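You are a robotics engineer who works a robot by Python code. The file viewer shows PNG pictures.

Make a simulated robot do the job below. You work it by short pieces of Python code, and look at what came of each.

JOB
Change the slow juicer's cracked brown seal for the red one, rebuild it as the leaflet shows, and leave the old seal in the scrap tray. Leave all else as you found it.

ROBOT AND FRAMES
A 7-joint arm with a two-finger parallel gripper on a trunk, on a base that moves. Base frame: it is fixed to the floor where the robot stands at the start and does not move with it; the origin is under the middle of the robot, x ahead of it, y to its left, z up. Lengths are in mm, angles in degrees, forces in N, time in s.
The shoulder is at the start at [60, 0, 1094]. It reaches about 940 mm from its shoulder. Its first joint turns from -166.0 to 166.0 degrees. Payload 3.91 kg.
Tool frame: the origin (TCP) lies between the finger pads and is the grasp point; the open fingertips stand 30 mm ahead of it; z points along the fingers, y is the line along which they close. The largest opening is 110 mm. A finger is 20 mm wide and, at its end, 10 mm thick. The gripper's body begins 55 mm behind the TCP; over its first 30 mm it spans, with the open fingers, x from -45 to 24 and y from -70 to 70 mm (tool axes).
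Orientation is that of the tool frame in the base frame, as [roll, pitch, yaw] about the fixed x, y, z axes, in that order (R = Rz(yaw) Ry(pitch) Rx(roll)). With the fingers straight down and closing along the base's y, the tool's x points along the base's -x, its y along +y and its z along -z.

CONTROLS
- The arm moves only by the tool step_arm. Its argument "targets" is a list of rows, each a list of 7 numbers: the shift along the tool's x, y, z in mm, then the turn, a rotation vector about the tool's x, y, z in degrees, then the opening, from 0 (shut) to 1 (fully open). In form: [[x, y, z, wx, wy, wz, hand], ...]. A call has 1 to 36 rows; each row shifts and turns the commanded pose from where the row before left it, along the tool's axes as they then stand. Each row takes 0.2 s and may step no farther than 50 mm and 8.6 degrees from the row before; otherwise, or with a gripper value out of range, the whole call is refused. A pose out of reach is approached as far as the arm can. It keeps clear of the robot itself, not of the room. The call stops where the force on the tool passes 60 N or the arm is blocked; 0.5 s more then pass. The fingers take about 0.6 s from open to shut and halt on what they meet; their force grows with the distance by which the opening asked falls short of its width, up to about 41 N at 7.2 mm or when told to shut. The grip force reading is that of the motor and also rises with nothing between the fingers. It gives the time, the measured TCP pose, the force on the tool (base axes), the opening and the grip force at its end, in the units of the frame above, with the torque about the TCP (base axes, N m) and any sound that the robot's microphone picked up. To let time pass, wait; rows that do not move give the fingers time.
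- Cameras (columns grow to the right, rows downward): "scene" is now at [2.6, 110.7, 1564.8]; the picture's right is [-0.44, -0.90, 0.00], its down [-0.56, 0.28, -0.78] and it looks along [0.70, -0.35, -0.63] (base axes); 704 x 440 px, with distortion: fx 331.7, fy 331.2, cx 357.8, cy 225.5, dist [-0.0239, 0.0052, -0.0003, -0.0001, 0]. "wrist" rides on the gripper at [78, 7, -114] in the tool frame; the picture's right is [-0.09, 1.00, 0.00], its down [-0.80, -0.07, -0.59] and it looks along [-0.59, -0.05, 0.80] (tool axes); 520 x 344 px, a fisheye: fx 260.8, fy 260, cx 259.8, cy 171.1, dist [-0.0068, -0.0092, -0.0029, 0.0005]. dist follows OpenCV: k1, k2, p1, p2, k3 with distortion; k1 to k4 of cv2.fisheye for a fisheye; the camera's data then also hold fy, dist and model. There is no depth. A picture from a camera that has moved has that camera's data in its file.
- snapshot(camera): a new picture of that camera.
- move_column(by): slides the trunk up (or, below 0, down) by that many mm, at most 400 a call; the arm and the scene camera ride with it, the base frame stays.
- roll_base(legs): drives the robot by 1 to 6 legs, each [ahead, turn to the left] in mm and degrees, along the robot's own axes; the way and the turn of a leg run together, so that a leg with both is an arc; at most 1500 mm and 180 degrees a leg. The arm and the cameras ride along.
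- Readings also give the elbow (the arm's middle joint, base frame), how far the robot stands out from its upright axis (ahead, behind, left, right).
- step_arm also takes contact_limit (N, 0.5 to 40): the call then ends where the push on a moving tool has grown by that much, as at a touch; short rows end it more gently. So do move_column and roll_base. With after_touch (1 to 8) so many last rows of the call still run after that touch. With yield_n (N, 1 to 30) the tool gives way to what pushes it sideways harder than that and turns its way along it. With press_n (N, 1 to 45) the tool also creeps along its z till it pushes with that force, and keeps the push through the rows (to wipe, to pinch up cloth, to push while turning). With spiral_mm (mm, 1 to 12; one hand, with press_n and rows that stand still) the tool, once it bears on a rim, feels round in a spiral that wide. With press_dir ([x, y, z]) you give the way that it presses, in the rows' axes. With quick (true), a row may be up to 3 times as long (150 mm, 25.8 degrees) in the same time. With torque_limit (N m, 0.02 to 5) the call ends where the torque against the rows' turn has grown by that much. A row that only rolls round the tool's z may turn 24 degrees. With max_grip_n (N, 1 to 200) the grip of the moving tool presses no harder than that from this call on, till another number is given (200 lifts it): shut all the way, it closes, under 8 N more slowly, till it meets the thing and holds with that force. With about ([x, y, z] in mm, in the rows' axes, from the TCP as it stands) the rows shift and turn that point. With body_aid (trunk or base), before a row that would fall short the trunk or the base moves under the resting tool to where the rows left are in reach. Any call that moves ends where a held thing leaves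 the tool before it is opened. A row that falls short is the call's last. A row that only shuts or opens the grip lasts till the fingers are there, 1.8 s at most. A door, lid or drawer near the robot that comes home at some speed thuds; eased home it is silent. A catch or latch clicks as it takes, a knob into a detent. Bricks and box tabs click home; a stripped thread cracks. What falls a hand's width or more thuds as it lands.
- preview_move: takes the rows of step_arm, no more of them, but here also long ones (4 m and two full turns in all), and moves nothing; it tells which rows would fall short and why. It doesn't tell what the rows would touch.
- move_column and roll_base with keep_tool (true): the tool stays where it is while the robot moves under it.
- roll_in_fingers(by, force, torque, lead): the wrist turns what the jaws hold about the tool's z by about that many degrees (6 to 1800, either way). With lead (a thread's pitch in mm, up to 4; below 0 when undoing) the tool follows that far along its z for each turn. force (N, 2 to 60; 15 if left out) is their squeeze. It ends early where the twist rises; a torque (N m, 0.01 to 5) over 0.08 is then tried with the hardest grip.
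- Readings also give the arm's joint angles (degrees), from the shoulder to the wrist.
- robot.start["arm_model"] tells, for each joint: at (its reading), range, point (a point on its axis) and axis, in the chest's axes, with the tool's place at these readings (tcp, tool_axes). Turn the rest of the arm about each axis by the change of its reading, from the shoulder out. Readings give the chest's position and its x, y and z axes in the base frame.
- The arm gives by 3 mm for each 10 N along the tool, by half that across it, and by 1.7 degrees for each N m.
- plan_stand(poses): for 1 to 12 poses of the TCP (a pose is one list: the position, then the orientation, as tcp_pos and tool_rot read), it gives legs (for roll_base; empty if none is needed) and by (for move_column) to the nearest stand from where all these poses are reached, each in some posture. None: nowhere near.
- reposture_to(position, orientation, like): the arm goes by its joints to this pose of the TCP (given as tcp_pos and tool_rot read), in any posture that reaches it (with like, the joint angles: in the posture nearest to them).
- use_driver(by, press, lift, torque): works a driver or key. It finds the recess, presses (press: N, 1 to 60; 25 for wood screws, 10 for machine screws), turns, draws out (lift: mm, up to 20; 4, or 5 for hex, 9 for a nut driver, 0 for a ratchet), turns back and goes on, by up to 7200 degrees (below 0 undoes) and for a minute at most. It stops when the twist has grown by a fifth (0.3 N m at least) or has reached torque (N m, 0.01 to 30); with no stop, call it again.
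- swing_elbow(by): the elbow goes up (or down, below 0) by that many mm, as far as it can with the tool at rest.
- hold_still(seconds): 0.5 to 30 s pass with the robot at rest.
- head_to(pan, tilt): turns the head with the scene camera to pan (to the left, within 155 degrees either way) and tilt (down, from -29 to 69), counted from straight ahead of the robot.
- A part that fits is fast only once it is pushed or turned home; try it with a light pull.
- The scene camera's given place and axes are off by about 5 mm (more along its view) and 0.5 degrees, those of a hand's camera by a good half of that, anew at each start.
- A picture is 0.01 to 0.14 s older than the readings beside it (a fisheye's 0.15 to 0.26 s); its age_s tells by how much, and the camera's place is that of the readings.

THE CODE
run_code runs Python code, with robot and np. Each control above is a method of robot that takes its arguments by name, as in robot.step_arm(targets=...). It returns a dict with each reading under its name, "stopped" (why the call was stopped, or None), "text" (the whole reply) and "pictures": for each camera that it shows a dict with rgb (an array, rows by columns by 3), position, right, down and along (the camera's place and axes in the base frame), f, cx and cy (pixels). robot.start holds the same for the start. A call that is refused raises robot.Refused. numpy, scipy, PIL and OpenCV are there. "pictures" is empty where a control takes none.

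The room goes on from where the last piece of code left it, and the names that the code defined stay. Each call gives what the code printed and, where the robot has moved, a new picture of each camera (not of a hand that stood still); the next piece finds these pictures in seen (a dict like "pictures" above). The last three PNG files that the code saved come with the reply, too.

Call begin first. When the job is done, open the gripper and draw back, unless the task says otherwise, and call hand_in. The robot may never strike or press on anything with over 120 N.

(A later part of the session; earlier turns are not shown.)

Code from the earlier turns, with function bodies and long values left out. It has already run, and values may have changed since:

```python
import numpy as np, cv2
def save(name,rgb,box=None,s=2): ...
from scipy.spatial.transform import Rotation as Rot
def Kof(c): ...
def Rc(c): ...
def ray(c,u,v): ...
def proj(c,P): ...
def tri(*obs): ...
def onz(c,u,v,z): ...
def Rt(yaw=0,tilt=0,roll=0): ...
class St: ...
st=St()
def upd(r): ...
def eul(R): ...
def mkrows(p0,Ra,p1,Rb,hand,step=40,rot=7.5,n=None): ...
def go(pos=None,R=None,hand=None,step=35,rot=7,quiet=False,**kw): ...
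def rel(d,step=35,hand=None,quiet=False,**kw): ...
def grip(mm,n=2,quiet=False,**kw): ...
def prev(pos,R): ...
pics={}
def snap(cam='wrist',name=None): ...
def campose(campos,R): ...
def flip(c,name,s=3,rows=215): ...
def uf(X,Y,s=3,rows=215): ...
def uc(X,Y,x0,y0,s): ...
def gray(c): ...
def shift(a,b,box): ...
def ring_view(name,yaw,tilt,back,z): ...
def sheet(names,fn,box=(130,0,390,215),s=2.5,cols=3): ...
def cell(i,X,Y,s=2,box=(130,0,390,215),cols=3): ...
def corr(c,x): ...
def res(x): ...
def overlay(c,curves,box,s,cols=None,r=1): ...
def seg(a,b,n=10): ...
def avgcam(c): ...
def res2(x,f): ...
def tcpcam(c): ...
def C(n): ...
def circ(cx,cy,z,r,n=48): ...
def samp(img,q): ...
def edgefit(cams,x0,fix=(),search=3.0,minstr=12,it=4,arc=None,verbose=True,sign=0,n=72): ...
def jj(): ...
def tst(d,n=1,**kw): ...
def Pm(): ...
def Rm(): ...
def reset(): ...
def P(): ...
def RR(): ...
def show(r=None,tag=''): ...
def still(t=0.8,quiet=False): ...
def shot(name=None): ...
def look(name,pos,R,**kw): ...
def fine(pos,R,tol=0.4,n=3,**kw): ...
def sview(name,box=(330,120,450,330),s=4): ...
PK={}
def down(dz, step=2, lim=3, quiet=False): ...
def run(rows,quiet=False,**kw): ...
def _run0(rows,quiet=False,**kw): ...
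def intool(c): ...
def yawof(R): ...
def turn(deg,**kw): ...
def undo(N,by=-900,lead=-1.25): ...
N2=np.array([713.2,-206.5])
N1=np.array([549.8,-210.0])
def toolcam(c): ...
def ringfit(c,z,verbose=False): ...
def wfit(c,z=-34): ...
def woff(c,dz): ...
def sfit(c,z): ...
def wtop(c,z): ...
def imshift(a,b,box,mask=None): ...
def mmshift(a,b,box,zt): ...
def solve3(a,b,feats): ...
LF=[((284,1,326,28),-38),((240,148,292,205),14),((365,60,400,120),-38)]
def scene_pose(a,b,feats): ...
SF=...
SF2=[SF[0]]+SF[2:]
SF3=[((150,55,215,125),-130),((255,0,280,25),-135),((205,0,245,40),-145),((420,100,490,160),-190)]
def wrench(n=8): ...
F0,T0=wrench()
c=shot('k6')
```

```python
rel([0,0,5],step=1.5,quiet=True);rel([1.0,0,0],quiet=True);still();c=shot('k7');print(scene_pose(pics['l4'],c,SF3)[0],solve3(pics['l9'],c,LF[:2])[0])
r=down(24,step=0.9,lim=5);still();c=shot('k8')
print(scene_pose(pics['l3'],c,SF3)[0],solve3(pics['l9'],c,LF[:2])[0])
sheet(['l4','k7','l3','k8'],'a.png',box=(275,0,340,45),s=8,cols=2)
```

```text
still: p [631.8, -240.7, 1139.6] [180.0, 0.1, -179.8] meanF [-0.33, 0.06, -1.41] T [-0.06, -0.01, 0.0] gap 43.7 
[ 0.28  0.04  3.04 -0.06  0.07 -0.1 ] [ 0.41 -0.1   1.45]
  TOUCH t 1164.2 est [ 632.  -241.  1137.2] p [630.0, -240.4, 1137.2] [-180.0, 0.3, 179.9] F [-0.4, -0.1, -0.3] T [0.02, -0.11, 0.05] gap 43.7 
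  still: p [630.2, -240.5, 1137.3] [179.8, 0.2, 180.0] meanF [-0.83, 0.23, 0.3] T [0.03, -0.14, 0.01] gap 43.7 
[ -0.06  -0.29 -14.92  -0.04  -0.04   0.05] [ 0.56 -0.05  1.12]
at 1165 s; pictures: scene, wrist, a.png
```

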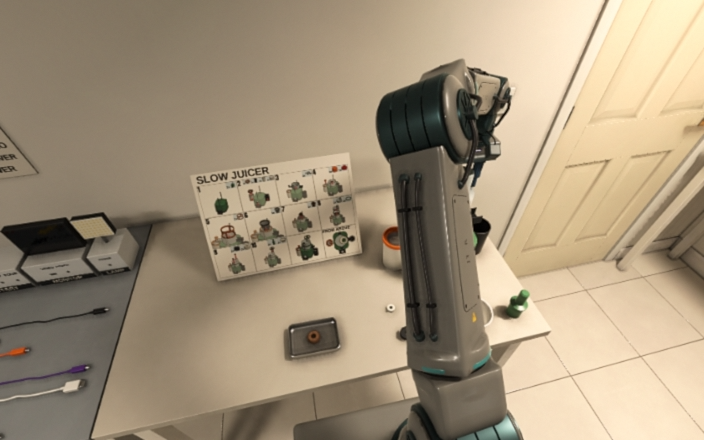

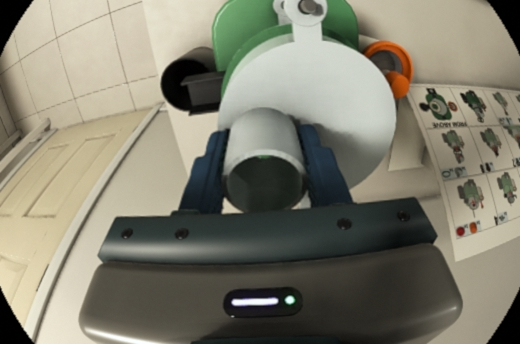

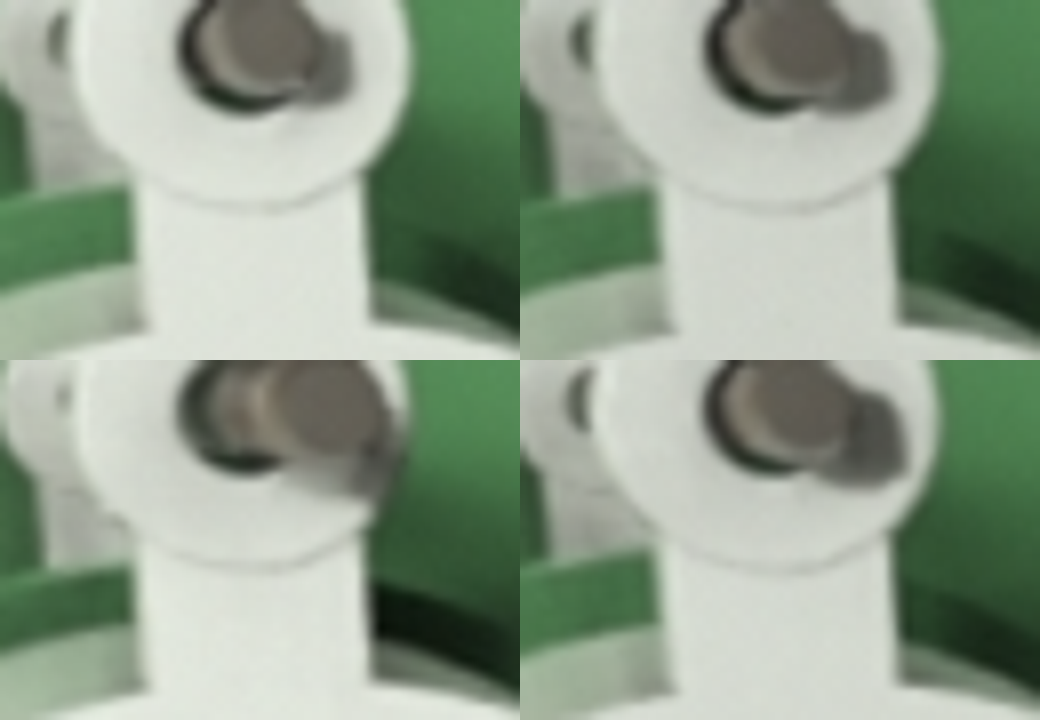

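```python
rel([0,0,3.5],step=1.5,quiet=True)
def pivot(deg,**kw):
    c_=np.array([*N1,P()[2]]);Q=Rot.from_euler('z',deg,degrees=True).as_matrix()
    return go(c_+Q@(P()-c_),Q@RR(),quiet=True,**kw)
ang=0
for d in (0,0.25,0.25,0.25,-0.75,-0.25,-0.25,0.5):
    if d: pivot(d)
    ang+=d;F,T=wrench(3);print(ang,Pm(),st.r['tool_rot'],F,(T-T0)*1000)
    if np.linalg.norm(F[:2])>8: break
```

```text
0 [ 632.4 -241.4 1139.3] [179.9, -0.1, -179.9] [-0.76  2.03 -1.95] [ 49.17  47.92 112.08]
0.25 [ 632.4 -241.4 1139.3] [179.9, -0.1, -179.9] [-0.5   2.26 -1.88] [ 59.17  27.92 115.42]
0.5 [ 631.4 -241.8 1138.7] [180.0, -0.1, -179.9] [-0.53  0.77 -1.44] [ 15.83   7.92 -14.58]
0.75 [ 632.8 -238.4 1139.7] [-179.9, -0.3, -179.4] [-0.4  -0.28 -1.75] [-14.17  -5.42  -7.92]
0.0 [ 632.2 -240.3 1139.6] [-179.9, -0.3, -179.9] [-0.96  0.66 -1.63] [22.5   4.58 -4.58]
-0.25 [ 631.6 -240.2 1140. ] [-179.8, -0.2, 179.8] [ 0.04  0.43 -1.32] [-0.83  4.58 35.42]
-0.5 [ 631.4 -240.3 1140.3] [-179.9, -0.4, 179.7] [-0.99  2.26 -1.75] [ 72.5   47.92 228.75]
0.0 [ 632.3 -240.9 1139.7] [-179.9, 0.0, 179.9] [-0.9   1.74 -1.32] [ 62.5   -2.08 135.42]
at 1182 s; pictures: scene, wrist
```

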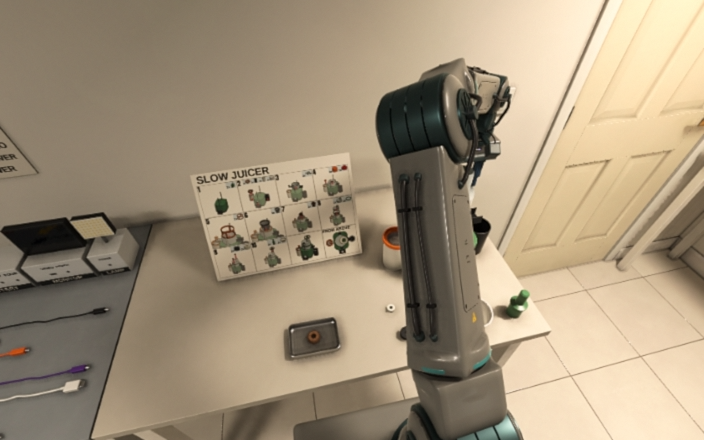

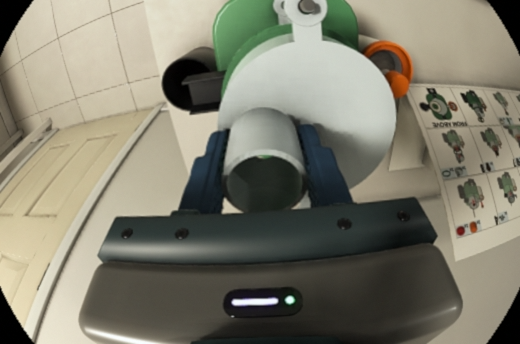

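```python
pivot(0.55);F,T=wrench(3);print(Pm(),st.r['tool_rot'],F,(T-T0)*1000)
r=down(24,step=0.9,lim=5);still();c=shot('k9')
print(scene_pose(pics['l3'],c,SF3)[0],solve3(pics['l9'],c,LF[:2])[0])
sheet(['l3','k9'],'b.png',box=(140,0,440,215),s=2.6)
```

```text
[ 631.6 -239.6 1138.5] [-179.8, 0.1, -179.7] [-0.02 -0.27 -1.47] [-27.5    1.25  15.42]
  TOUCH t 1185.7 est [ 632.4 -240.2 1137.4] p [632.0, -240.6, 1137.4] [-180.0, 0.1, -179.6] F [0.0, -0.3, 0.4] T [0.03, -0.06, 0.01] gap 43.7 
  still: p [631.9, -240.5, 1137.4] [-179.9, 0.0, -179.6] meanF [0.3, -0.09, 0.33] T [0.05, -0.11, 0.04] gap 43.7 
[ -0.59  -1.09 -15.2    0.17  -0.18  -0.26] [ 0.5  -0.05  1.21]
at 1187 s; pictures: scene, wrist, b.png
```

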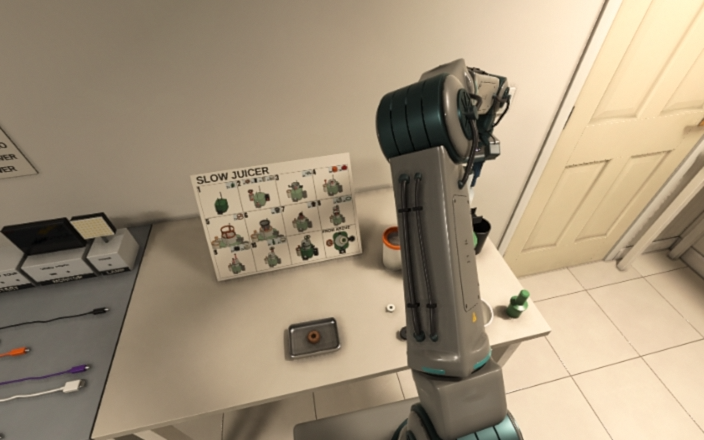

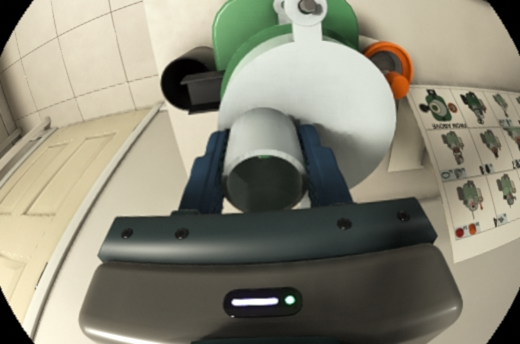

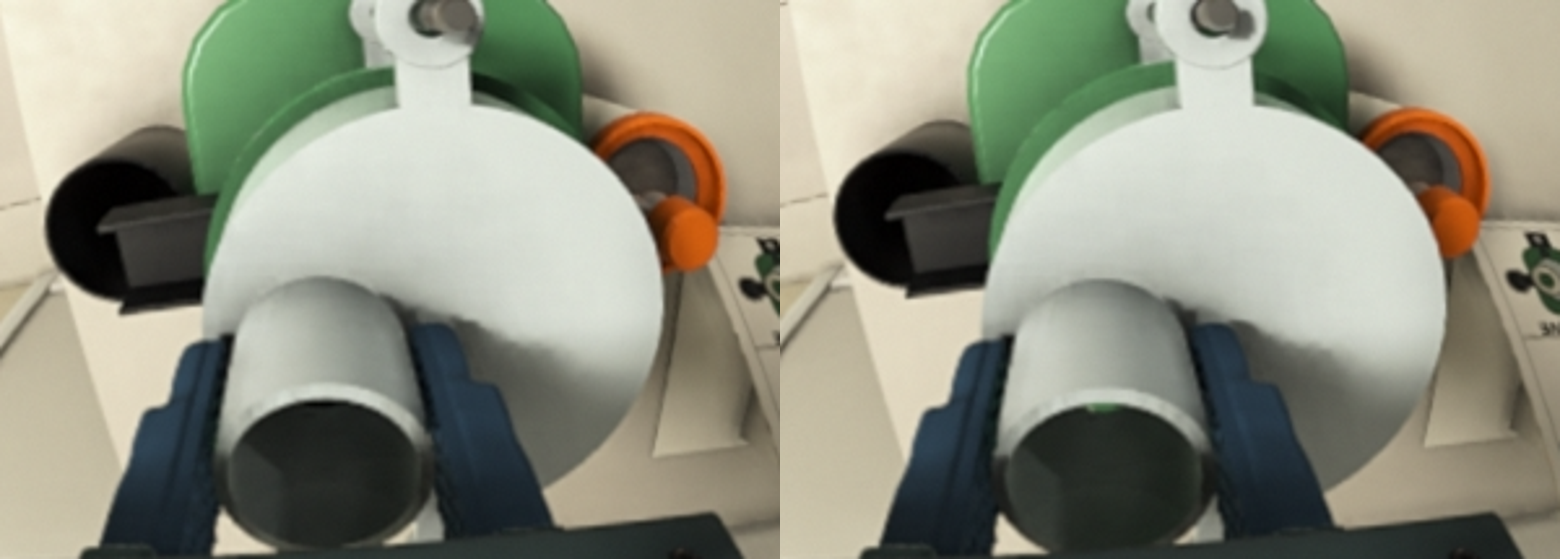

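```python
rel([0,0,2],quiet=True);pivot(-0.2);rel([-0.7,-0.3,0],quiet=True);F,T=wrench(2);print(F,(T-T0)*1000)
r=down(4,step=0.7,lim=3)
def wiggle(rad=1.0,turns=3,n=36,yaw=0.0,press=2.5,**kw):
    t=np.linspace(0,1,n+1);env=np.minimum(1,t*2.5)*np.minimum(1,(1-t)*9)
    xy=np.stack([np.cos(2*np.pi*turns*t),np.sin(2*np.pi*turns*t)],1)*(rad*env)[:,None];w=yaw*env*np.sin(2*np.pi*turns*1.67*t)
    rows=[[*(xy[i+1]-xy[i]).tolist(),0,0,0,float(w[i+1]-w[i]),st.hand] for i in range(n)]
    p0,R0_=P(),RR()
    r=run(rows,quiet=True,press_n=press,**kw)
    if not r['stopped']: st.p=np.array([p0[0],p0[1],Pm()[2]]);st.R=R0_;st.vp=0.2;st.vr=0.01
    show();return r
if r['stopped']: r=wiggle(0.9,yaw=0.2)
still();c=shot('k10')
print(scene_pose(pics['l3'],c,SF3)[0],solve3(pics['l9'],c,LF[:2])[0])
sheet(['l3','k10'],'b.png',box=(140,0,440,215),s=2.6)
```

```text
[-0.81  1.   -1.55] [ 37.5   21.25 -36.25]
  TOUCH t 1190.9 est [ 631.6 -240.8 1137.4] p [630.7, -241.6, 1137.4] [-179.9, 0.1, -179.7] F [0.3, 0.4, -1.4] T [-0.07, -0.03, -0.05] gap 43.7 
 t 1198.3 est [ 631.6 -240.8 1121.8] p [631.8, -241.1, 1121.8] rot [-180.0, 0.0, -179.8] F [-1.2, 0.6, 1.8] T [0.02, -0.09, -0.04] gap 43.7 gf 32.3  
  still: p [631.8, -241.1, 1121.8] [-180.0, 0.0, -179.8] meanF [-0.56, 0.96, 1.75] T [0.01, -0.12, -0.07] gap 43.7 
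[ 0.46  0.27  1.77 -0.01 -0.   -0.12] [ 0.92 -0.14  0.48]
at 1200 s; pictures: scene, wrist, b.png
```

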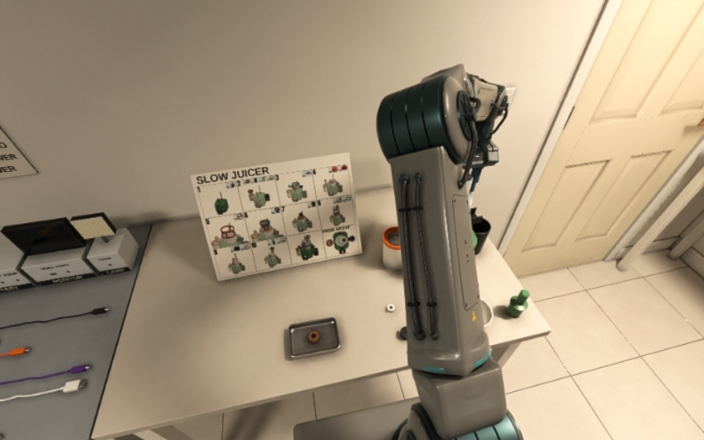

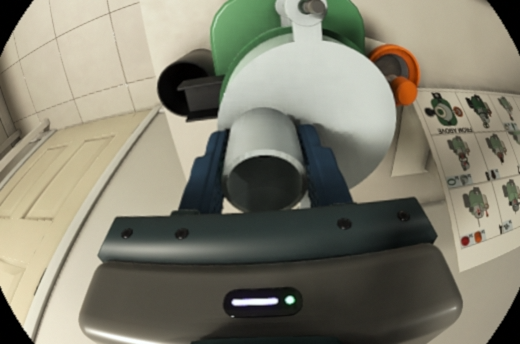

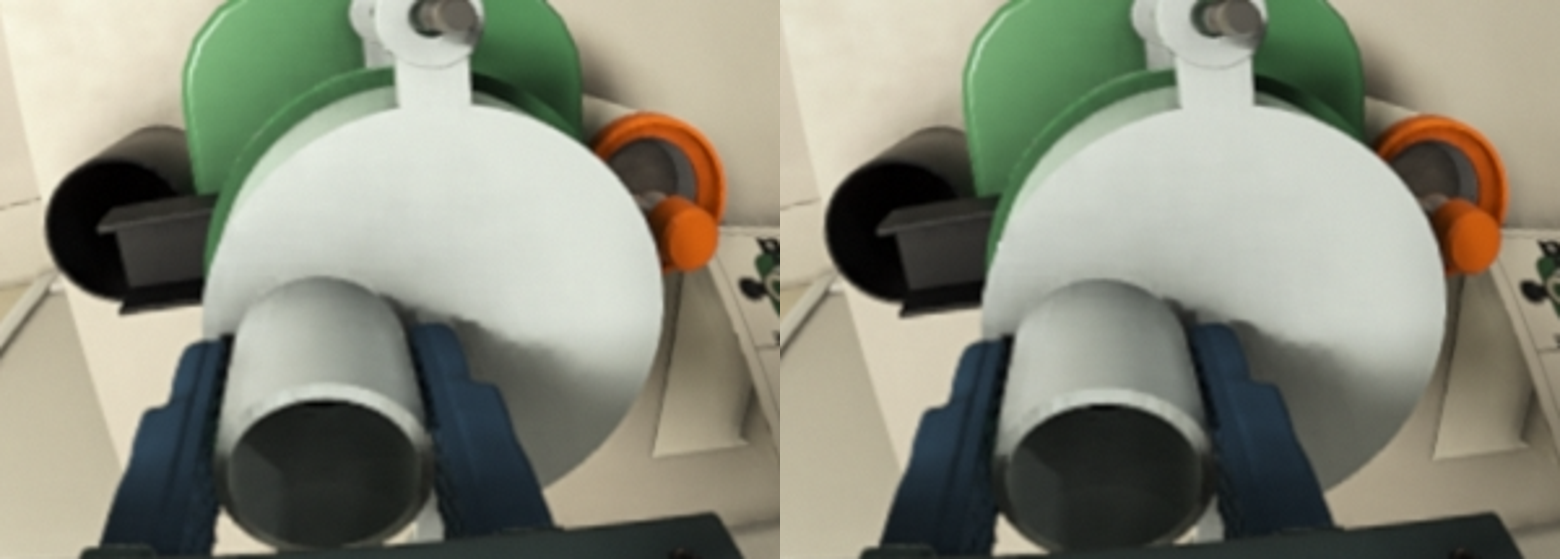

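```python
rel([0,0,0.7],quiet=True);grip(70,n=4,quiet=True);still()
go([632,-240.6,1190],Rt(),step=10,quiet=True);fine([632,-240.6,1190],Rt());shot('k11')
look('k12',[520,-205,1170],Rt());look('k13',[500,-205,1135],Rt(0,35))
go([470,-110,1160],Rt(),quiet=True,hand=40/110)
p_=PK['sp1'][0];go([*p_[:2],960],Rt(),quiet=True);fine([*p_[:2],915],Rt(),step=15)
r=fine([*p_[:2],881],Rt(),step=4,contact_limit=3);show();c=shot('q0')
SB=(244,122,284,163)
print(mmshift(pics['pk_sp1'],c,SB,-22))
sheet(['l1','k11'],'a.png',box=(190,0,370,200),s=4);sheet(['s0','k13','pk_sp1','q0'],'b.png',box=(210,70,320,200),s=3.5,cols=4)
```

```text
still: p [631.2, -240.6, 1120.3] [-180.0, 0.0, -179.8] meanF [0.28, -0.05, -0.09] T [0.01, 0.01, 0.01] gap 69.5 
 t 1217.7 est [ 464.3 -105.   881. ] p [465.2, -106.4, 881.0] rot [179.9, 0.0, 180.0] F [-0.5, -0.1, -0.1] T [-0.02, 0.0, 0.02] gap 39.6 gf 0.2  
(array([-1.36,  0.42]), 0.9716257877957244)
at 1218 s; pictures: scene, wrist, a.png, b.png
```

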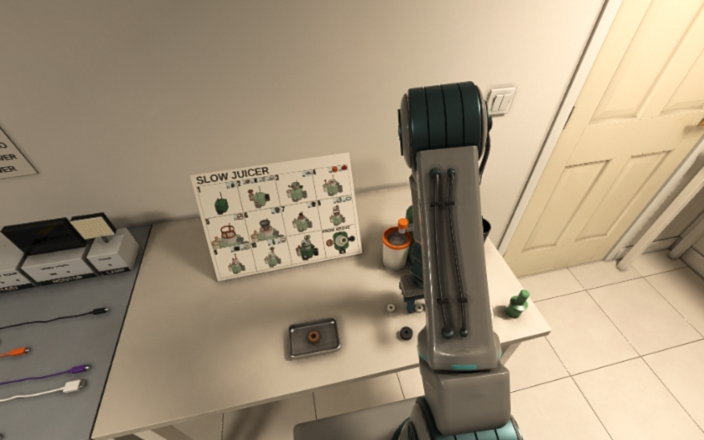

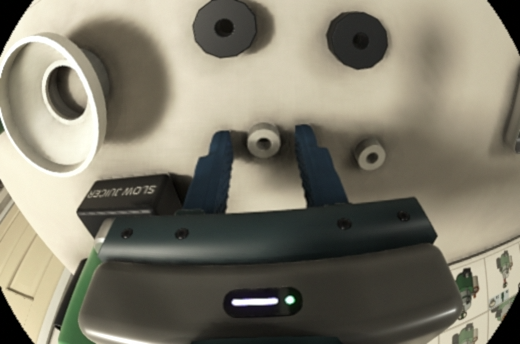

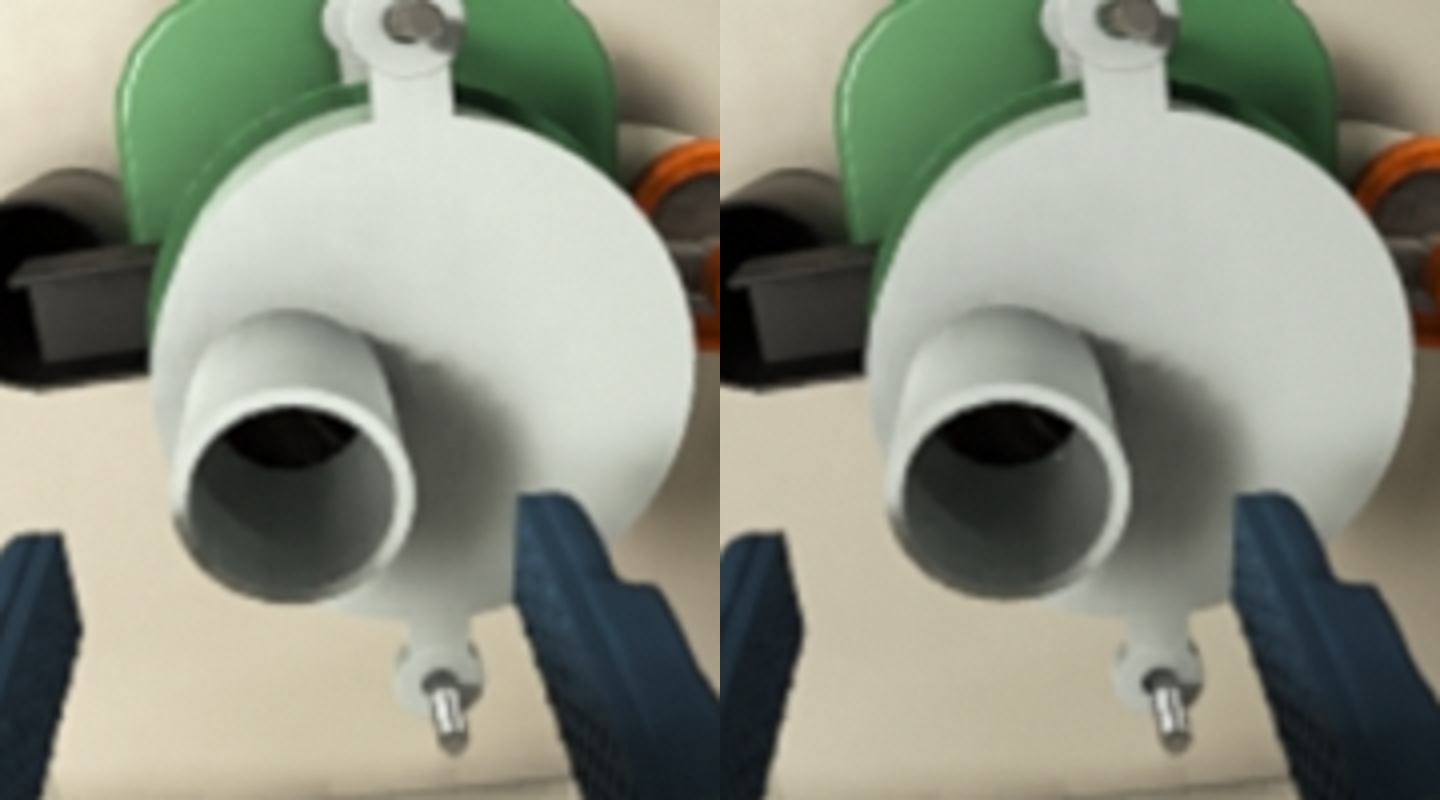

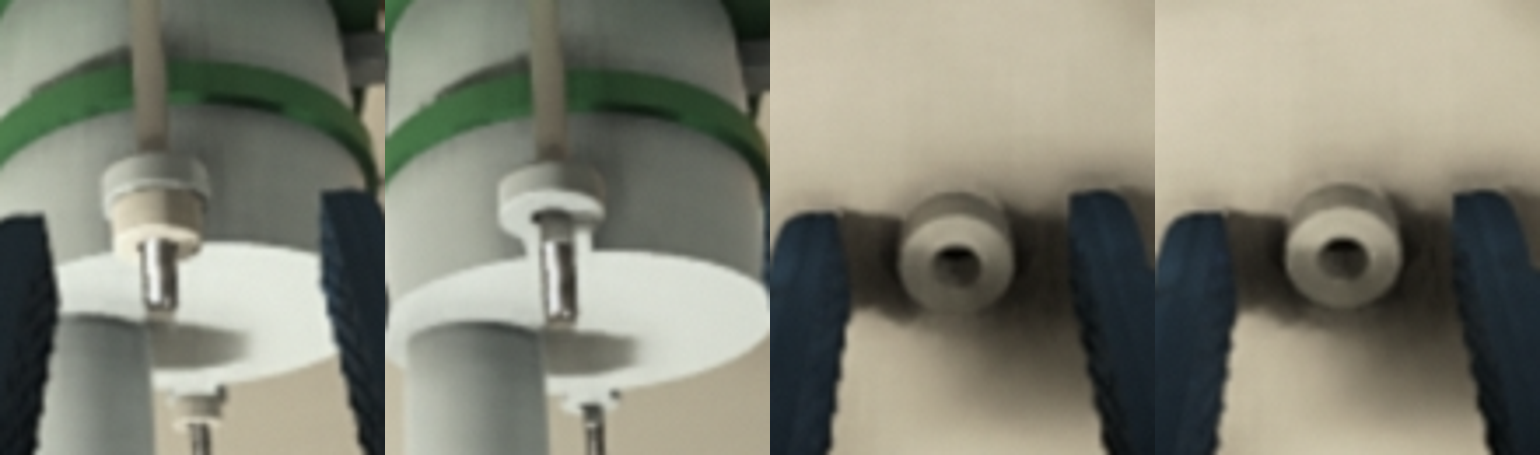

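```python
for i in range(4):
    e,cc=mmshift(pics['pk_sp1'],shot('q0'),SB,-22);print(e,cc)
    if np.linalg.norm(e)<0.5: break
    rel([*(e*0.8),0],quiet=True)
grip(0,n=6,max_grip_n=20);still();c=shot('q1');print('in hand',mmshift(pics['s5'],c,(250,122,278,163),-22))
rel([0,0,30],step=8,quiet=True);go([470,-110,1170],Rt(),quiet=True,step=25);go([*N1,1175],Rt(),quiet=True,step=25)
fine([*N1,1152.2],Rt(),step=5);c=shot('q2')
print('scene',mmshift(pics['s4'],c,(243,95,282,122),-67),'in hand',mmshift(pics['s4'],c,(250,126,278,160),-22))
sheet(['s4','q2'],'a.png',box=(220,80,310,180),s=8)
```

```text
[-1.38  0.42] 0.9712442277929316
[0.38 0.05] 0.9978428279697331
 t 1222.1 est [ 463.  -104.9  880.9] p [463.0, -103.0, 881.5] rot [180.0, 0.0, 180.0] F [0.8, 0.7, -0.3] T [-0.01, -0.02, 0.0] gap 19.0 gf 20.3  {'mean force': [-0.07, 0.02, 0.12]}
  still: p [463.0, -103.0, 881.5] [180.0, 0.0, 180.0] meanF [0.1, -0.11, 0.65] T [0.01, -0.04, -0.01] gap 19.0 
in hand (array([0.39, 0.01]), 0.9955705108861893)
scene (array([-0.71, -0.25]), 0.9839286580679285) in hand (array([ 0.43, -0.01]), 0.9959363157791238)
at 1232 s; pictures: scene, wrist, a.png
```

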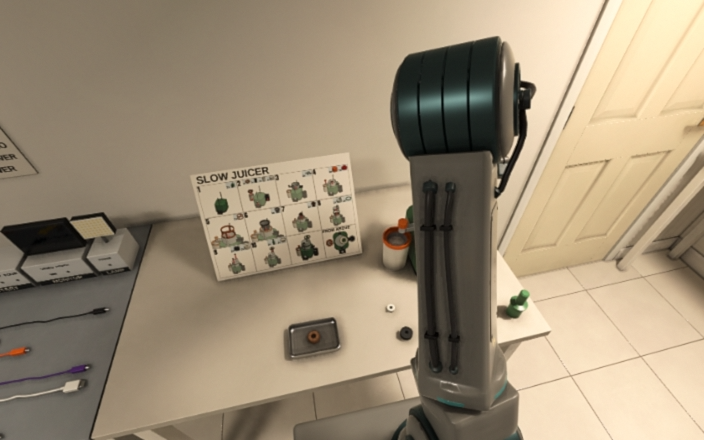

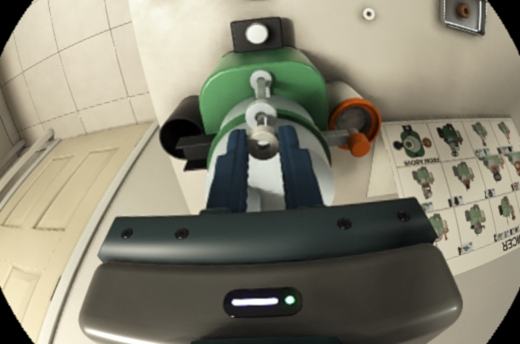

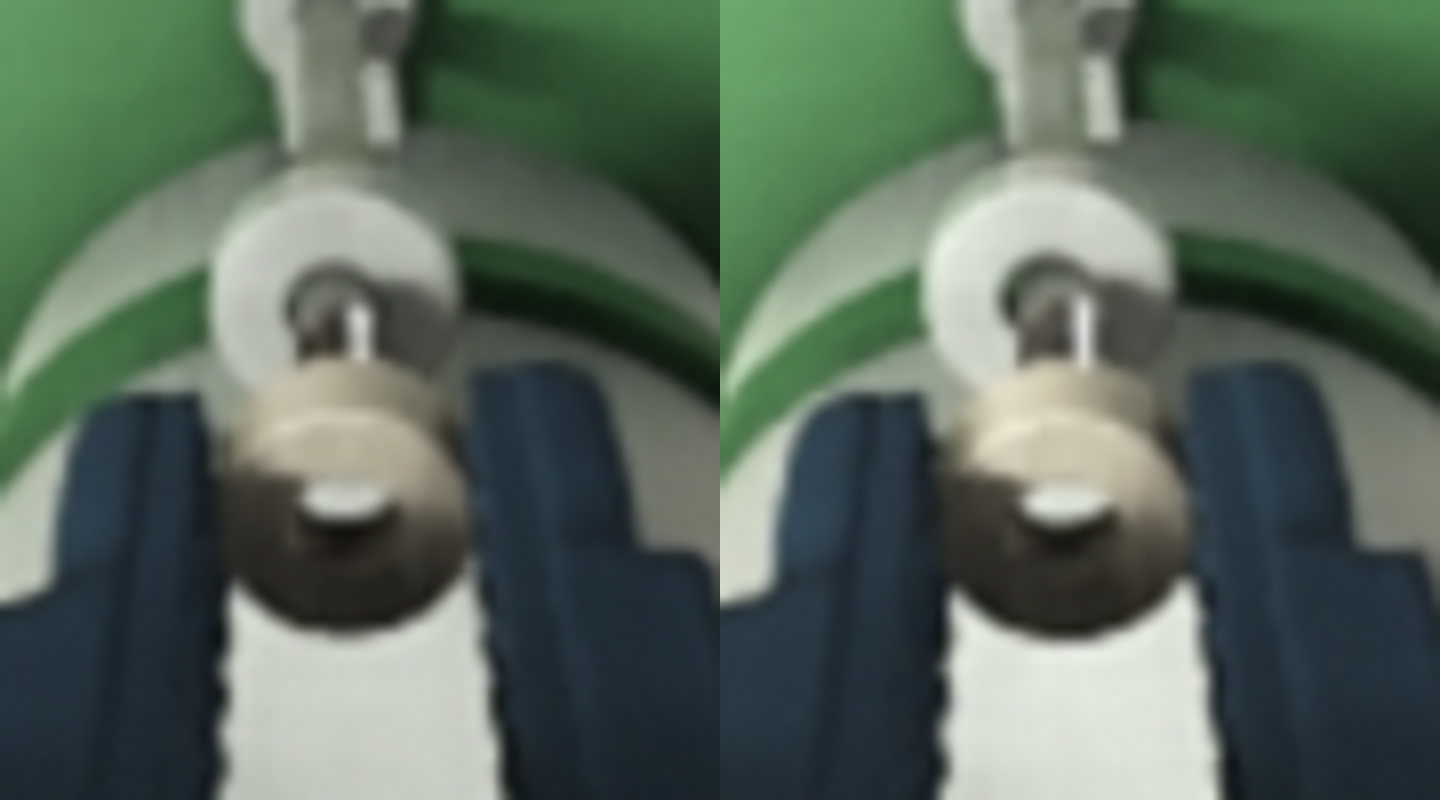

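```python
rel([-0.8,0,0],quiet=True)
r=down(38,step=1,lim=3);still();c=shot('q3')
if r['stopped'] and 1119.5<P()[2]<1132:
    r=wiggle(0.8,press=2.0);still();c=shot('q3')
sheet(['s3','q3'],'a.png',box=(220,90,310,190),s=8)
```

```text
TOUCH t 1236.7 est [ 548.7 -210.1 1135.8] p [550.3, -210.0, 1135.8] [179.9, 0.0, 180.0] F [0.7, 1.2, -0.1] T [0.02, -0.03, -0.01] gap 19.0 
  still: p [550.2, -209.9, 1135.8] [180.0, 0.1, 180.0] meanF [1.66, -0.14, 0.34] T [-0.01, -0.05, -0.05] gap 19.0
at 1238 s; pictures: scene, wrist, a.png
```

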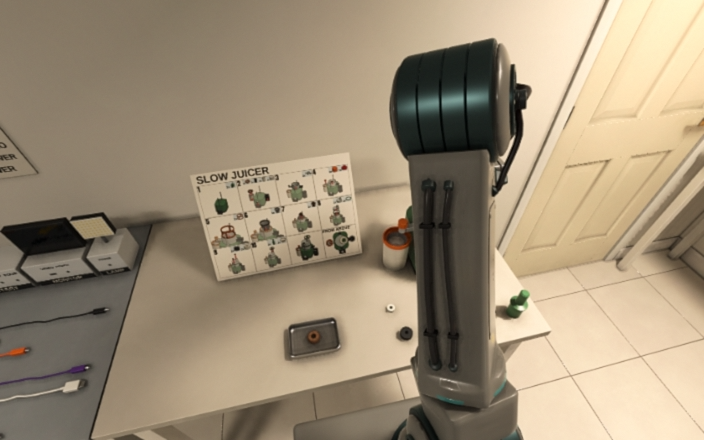

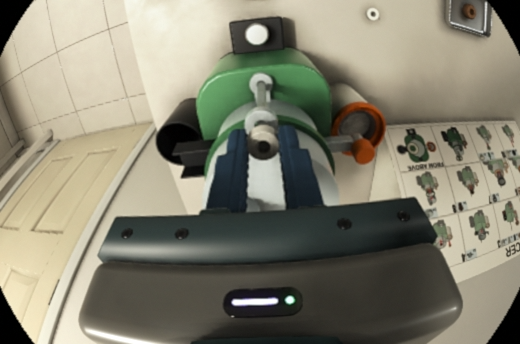

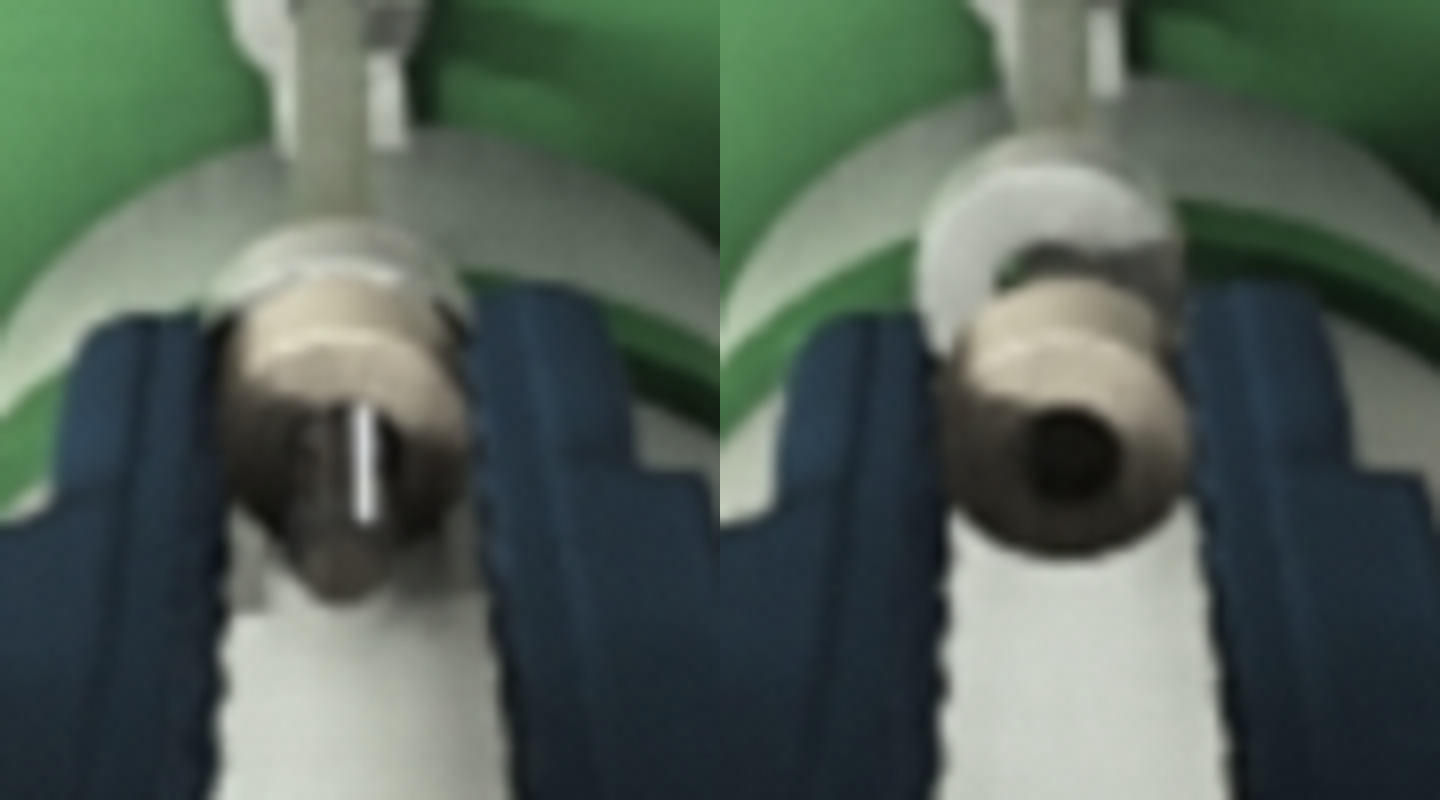

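```python
rel([0.7,0,0],quiet=True);still()
r=down(22,step=1,lim=4);still();c=shot('q3')
if r['stopped'] and 1119.5<P()[2]<1132:
    r=wiggle(0.8,press=2.0);still();c=shot('q3')
sheet(['s3','q3'],'a.png',box=(220,90,310,190),s=8)
```

```text
still: p [550.3, -210.0, 1135.6] [180.0, 0.0, 180.0] meanF [0.55, 0.16, 0.14] T [-0.03, 0.01, -0.01] gap 19.0 
  TOUCH t 1242.8 est [ 549.4 -210.1 1124.6] p [550.3, -209.8, 1124.6] [179.9, 0.0, 180.0] F [-0.5, -0.1, 0.9] T [-0.02, -0.01, 0.0] gap 19.0 
  still: p [550.3, -209.8, 1124.6] [179.9, 0.0, 180.0] meanF [0.39, 0.0, 0.41] T [0.01, -0.03, -0.02] gap 19.0 
 t 1251.4 est [ 549.4 -210.1 1124.5] p [550.4, -210.2, 1124.5] rot [180.0, 0.1, 179.9] F [2.1, 0.3, 2.3] T [0.01, -0.01, 0.02] gap 19.0 gf 19.8  
  still: p [550.4, -210.2, 1124.5] [180.0, 0.1, 179.9] meanF [2.03, 0.29, 2.96] T [0.01, -0.05, 0.02] gap 19.0
at 1253 s; pictures: scene, wrist, a.png
```

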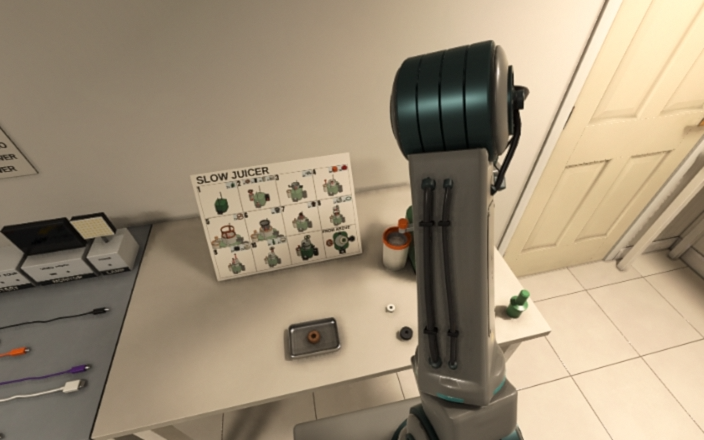

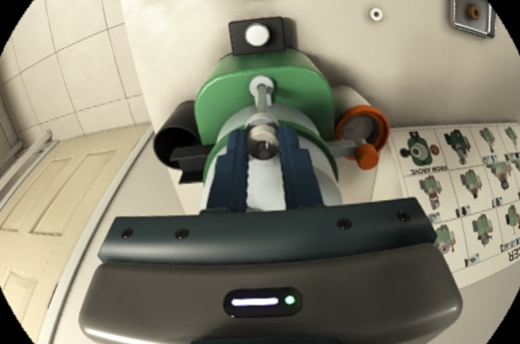

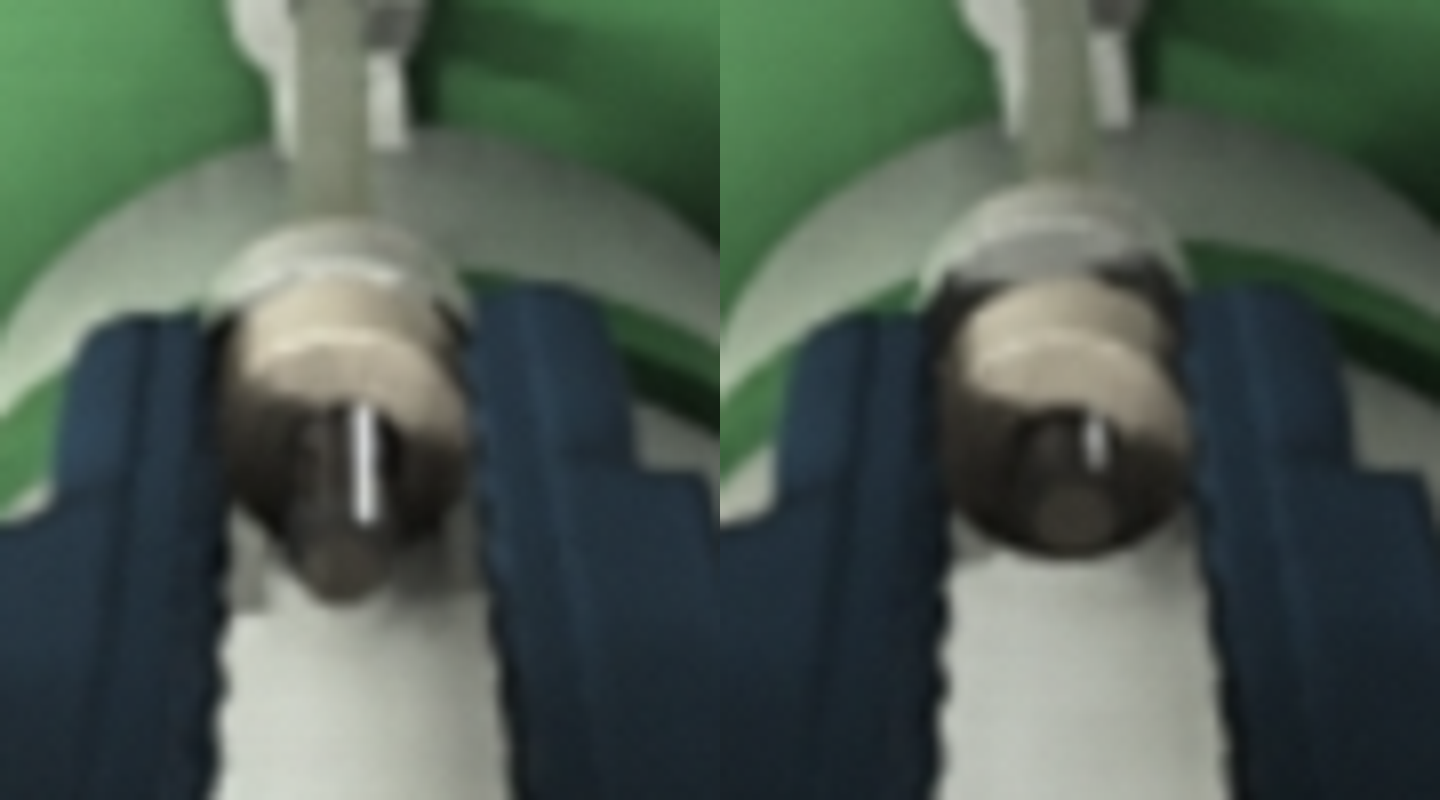

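```python
rel([0,0,2.5],quiet=True);rel([0.7,0,0],quiet=True);still()
r=down(13,step=0.8,lim=4);still()
if r['stopped'] and 1119.5<P()[2]<1132:
    r=wiggle(0.8,press=1.5);still()
c=shot('q3');sheet(['s3','q3'],'a.png',box=(220,90,310,190),s=8)
```

```text
still: p [551.3, -211.7, 1125.7] [179.9, 0.0, 179.9] meanF [-0.35, 1.47, -0.36] T [0.02, 0.02, 0.02] gap 19.0 
  TOUCH t 1256.2 est [ 550.2 -210.  1125.3] p [550.6, -211.7, 1125.3] [-180.0, 0.0, 179.9] F [-0.5, 1.1, 0.5] T [-0.02, 0.0, 0.01] gap 19.0 
  still: p [550.6, -211.7, 1125.3] [-180.0, 0.0, 179.9] meanF [0.02, -0.34, 0.0] T [0.03, 0.0, 0.01] gap 19.0 
 t 1264.3 est [ 550.2 -210.  1116.6] p [550.6, -210.4, 1116.6] rot [-180.0, 0.0, 179.9] F [-0.1, 1.5, 2.0] T [0.01, 0.02, 0.02] gap 19.0 gf 20.3  
  still: p [550.6, -210.4, 1116.6] [-180.0, 0.0, 179.9] meanF [0.21, 0.59, 2.43] T [0.03, 0.03, -0.02] gap 19.0
at 1266 s; pictures: scene, wrist, a.png
```

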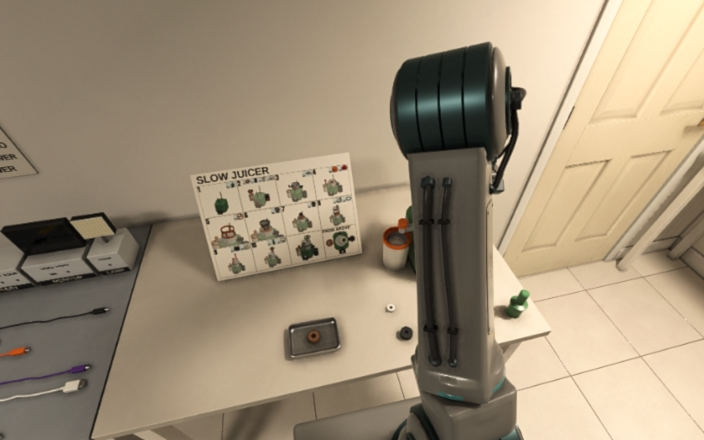

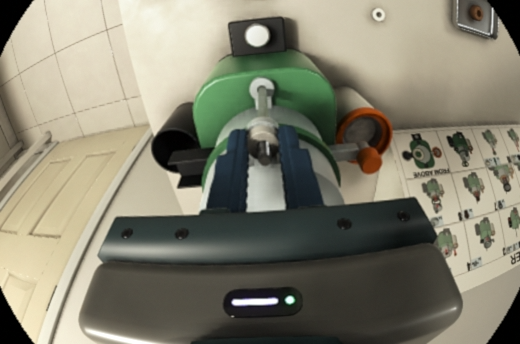

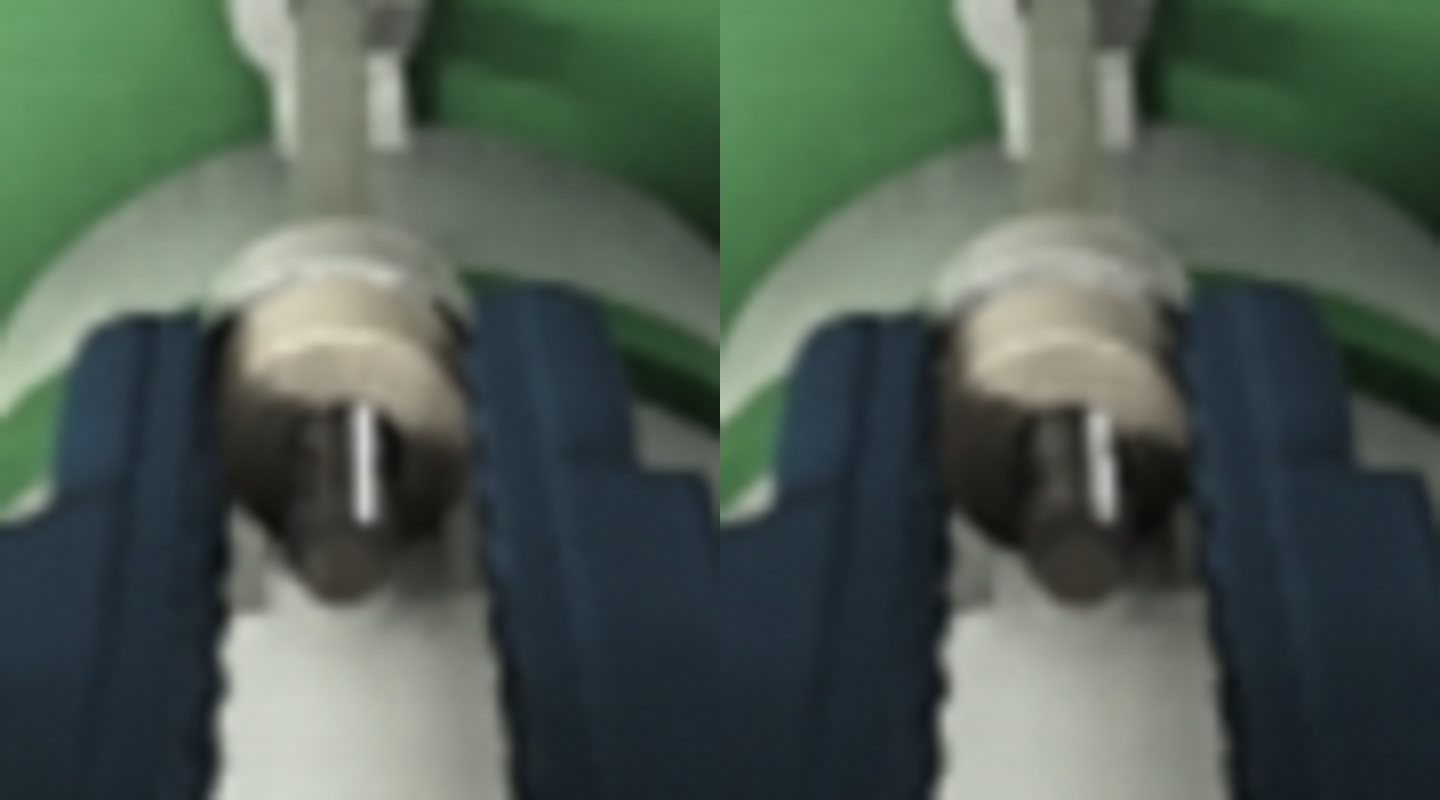

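```python
rel([0,0,0.6],quiet=True);grip(40,n=3,quiet=True);go([*N1,1165],Rt(),step=8,quiet=True)
go([485,-45,1165],Rt(),quiet=True)
p_=PK['sp2'][0];go([*p_[:2],960],Rt(),quiet=True);fine([*p_[:2],915],Rt(),step=15)
r=fine([*p_[:2],881.2],Rt(),step=4,contact_limit=3)
for i in range(4):
    e,cc=mmshift(pics['pk_sp2'],shot('q4'),SB,-22);print(e,cc)
    if np.linalg.norm(e)<0.5: break
    rel([*(e*0.8),0],quiet=True)
grip(0,n=6,max_grip_n=20);still();c=shot('q5')
rel([0,0,30],step=8,quiet=True);go([490,-40,1210],Rt(),quiet=True,step=25);go([*N2,1205],Rt(),quiet=True,step=25)
fine([*N2,1152.3],Rt(),step=6);c=shot('q6')
print('scene',mmshift(pics['s9'],c,(243,95,282,122),-67),'in hand',mmshift(pics['s9'],c,(250,126,278,160),-22))
sheet(['s9','q6'],'a.png',box=(220,80,310,180),s=8)
```

```text
[-0.45  0.85] 0.9959986198622495
[-0.44  0.86] 0.996094475245125
[1.04 0.58] 0.9869525639257598
[-0.35 -0.92] 0.9961530022364998
 t 1283.2 est [479.4 -33.7 881.6] p [479.5, -32.8, 881.9] rot [-180.0, -0.1, 179.9] F [-0.3, -0.2, -0.3] T [0.01, -0.01, -0.01] gap 19.5 gf 16.7  {'mean force': [0.08, 0.07, -0.3]}
  still: p [479.5, -32.8, 881.9] [-180.0, -0.1, 179.9] meanF [-0.2, 0.19, -0.2] T [0.01, 0.04, 0.0] gap 19.5 
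scene (array([ 0.51, -0.47]), 0.9824449658735295) in hand (array([0.16, 0.01]), 0.9984395077809985)
at 1296 s; pictures: scene, wrist, a.png
```

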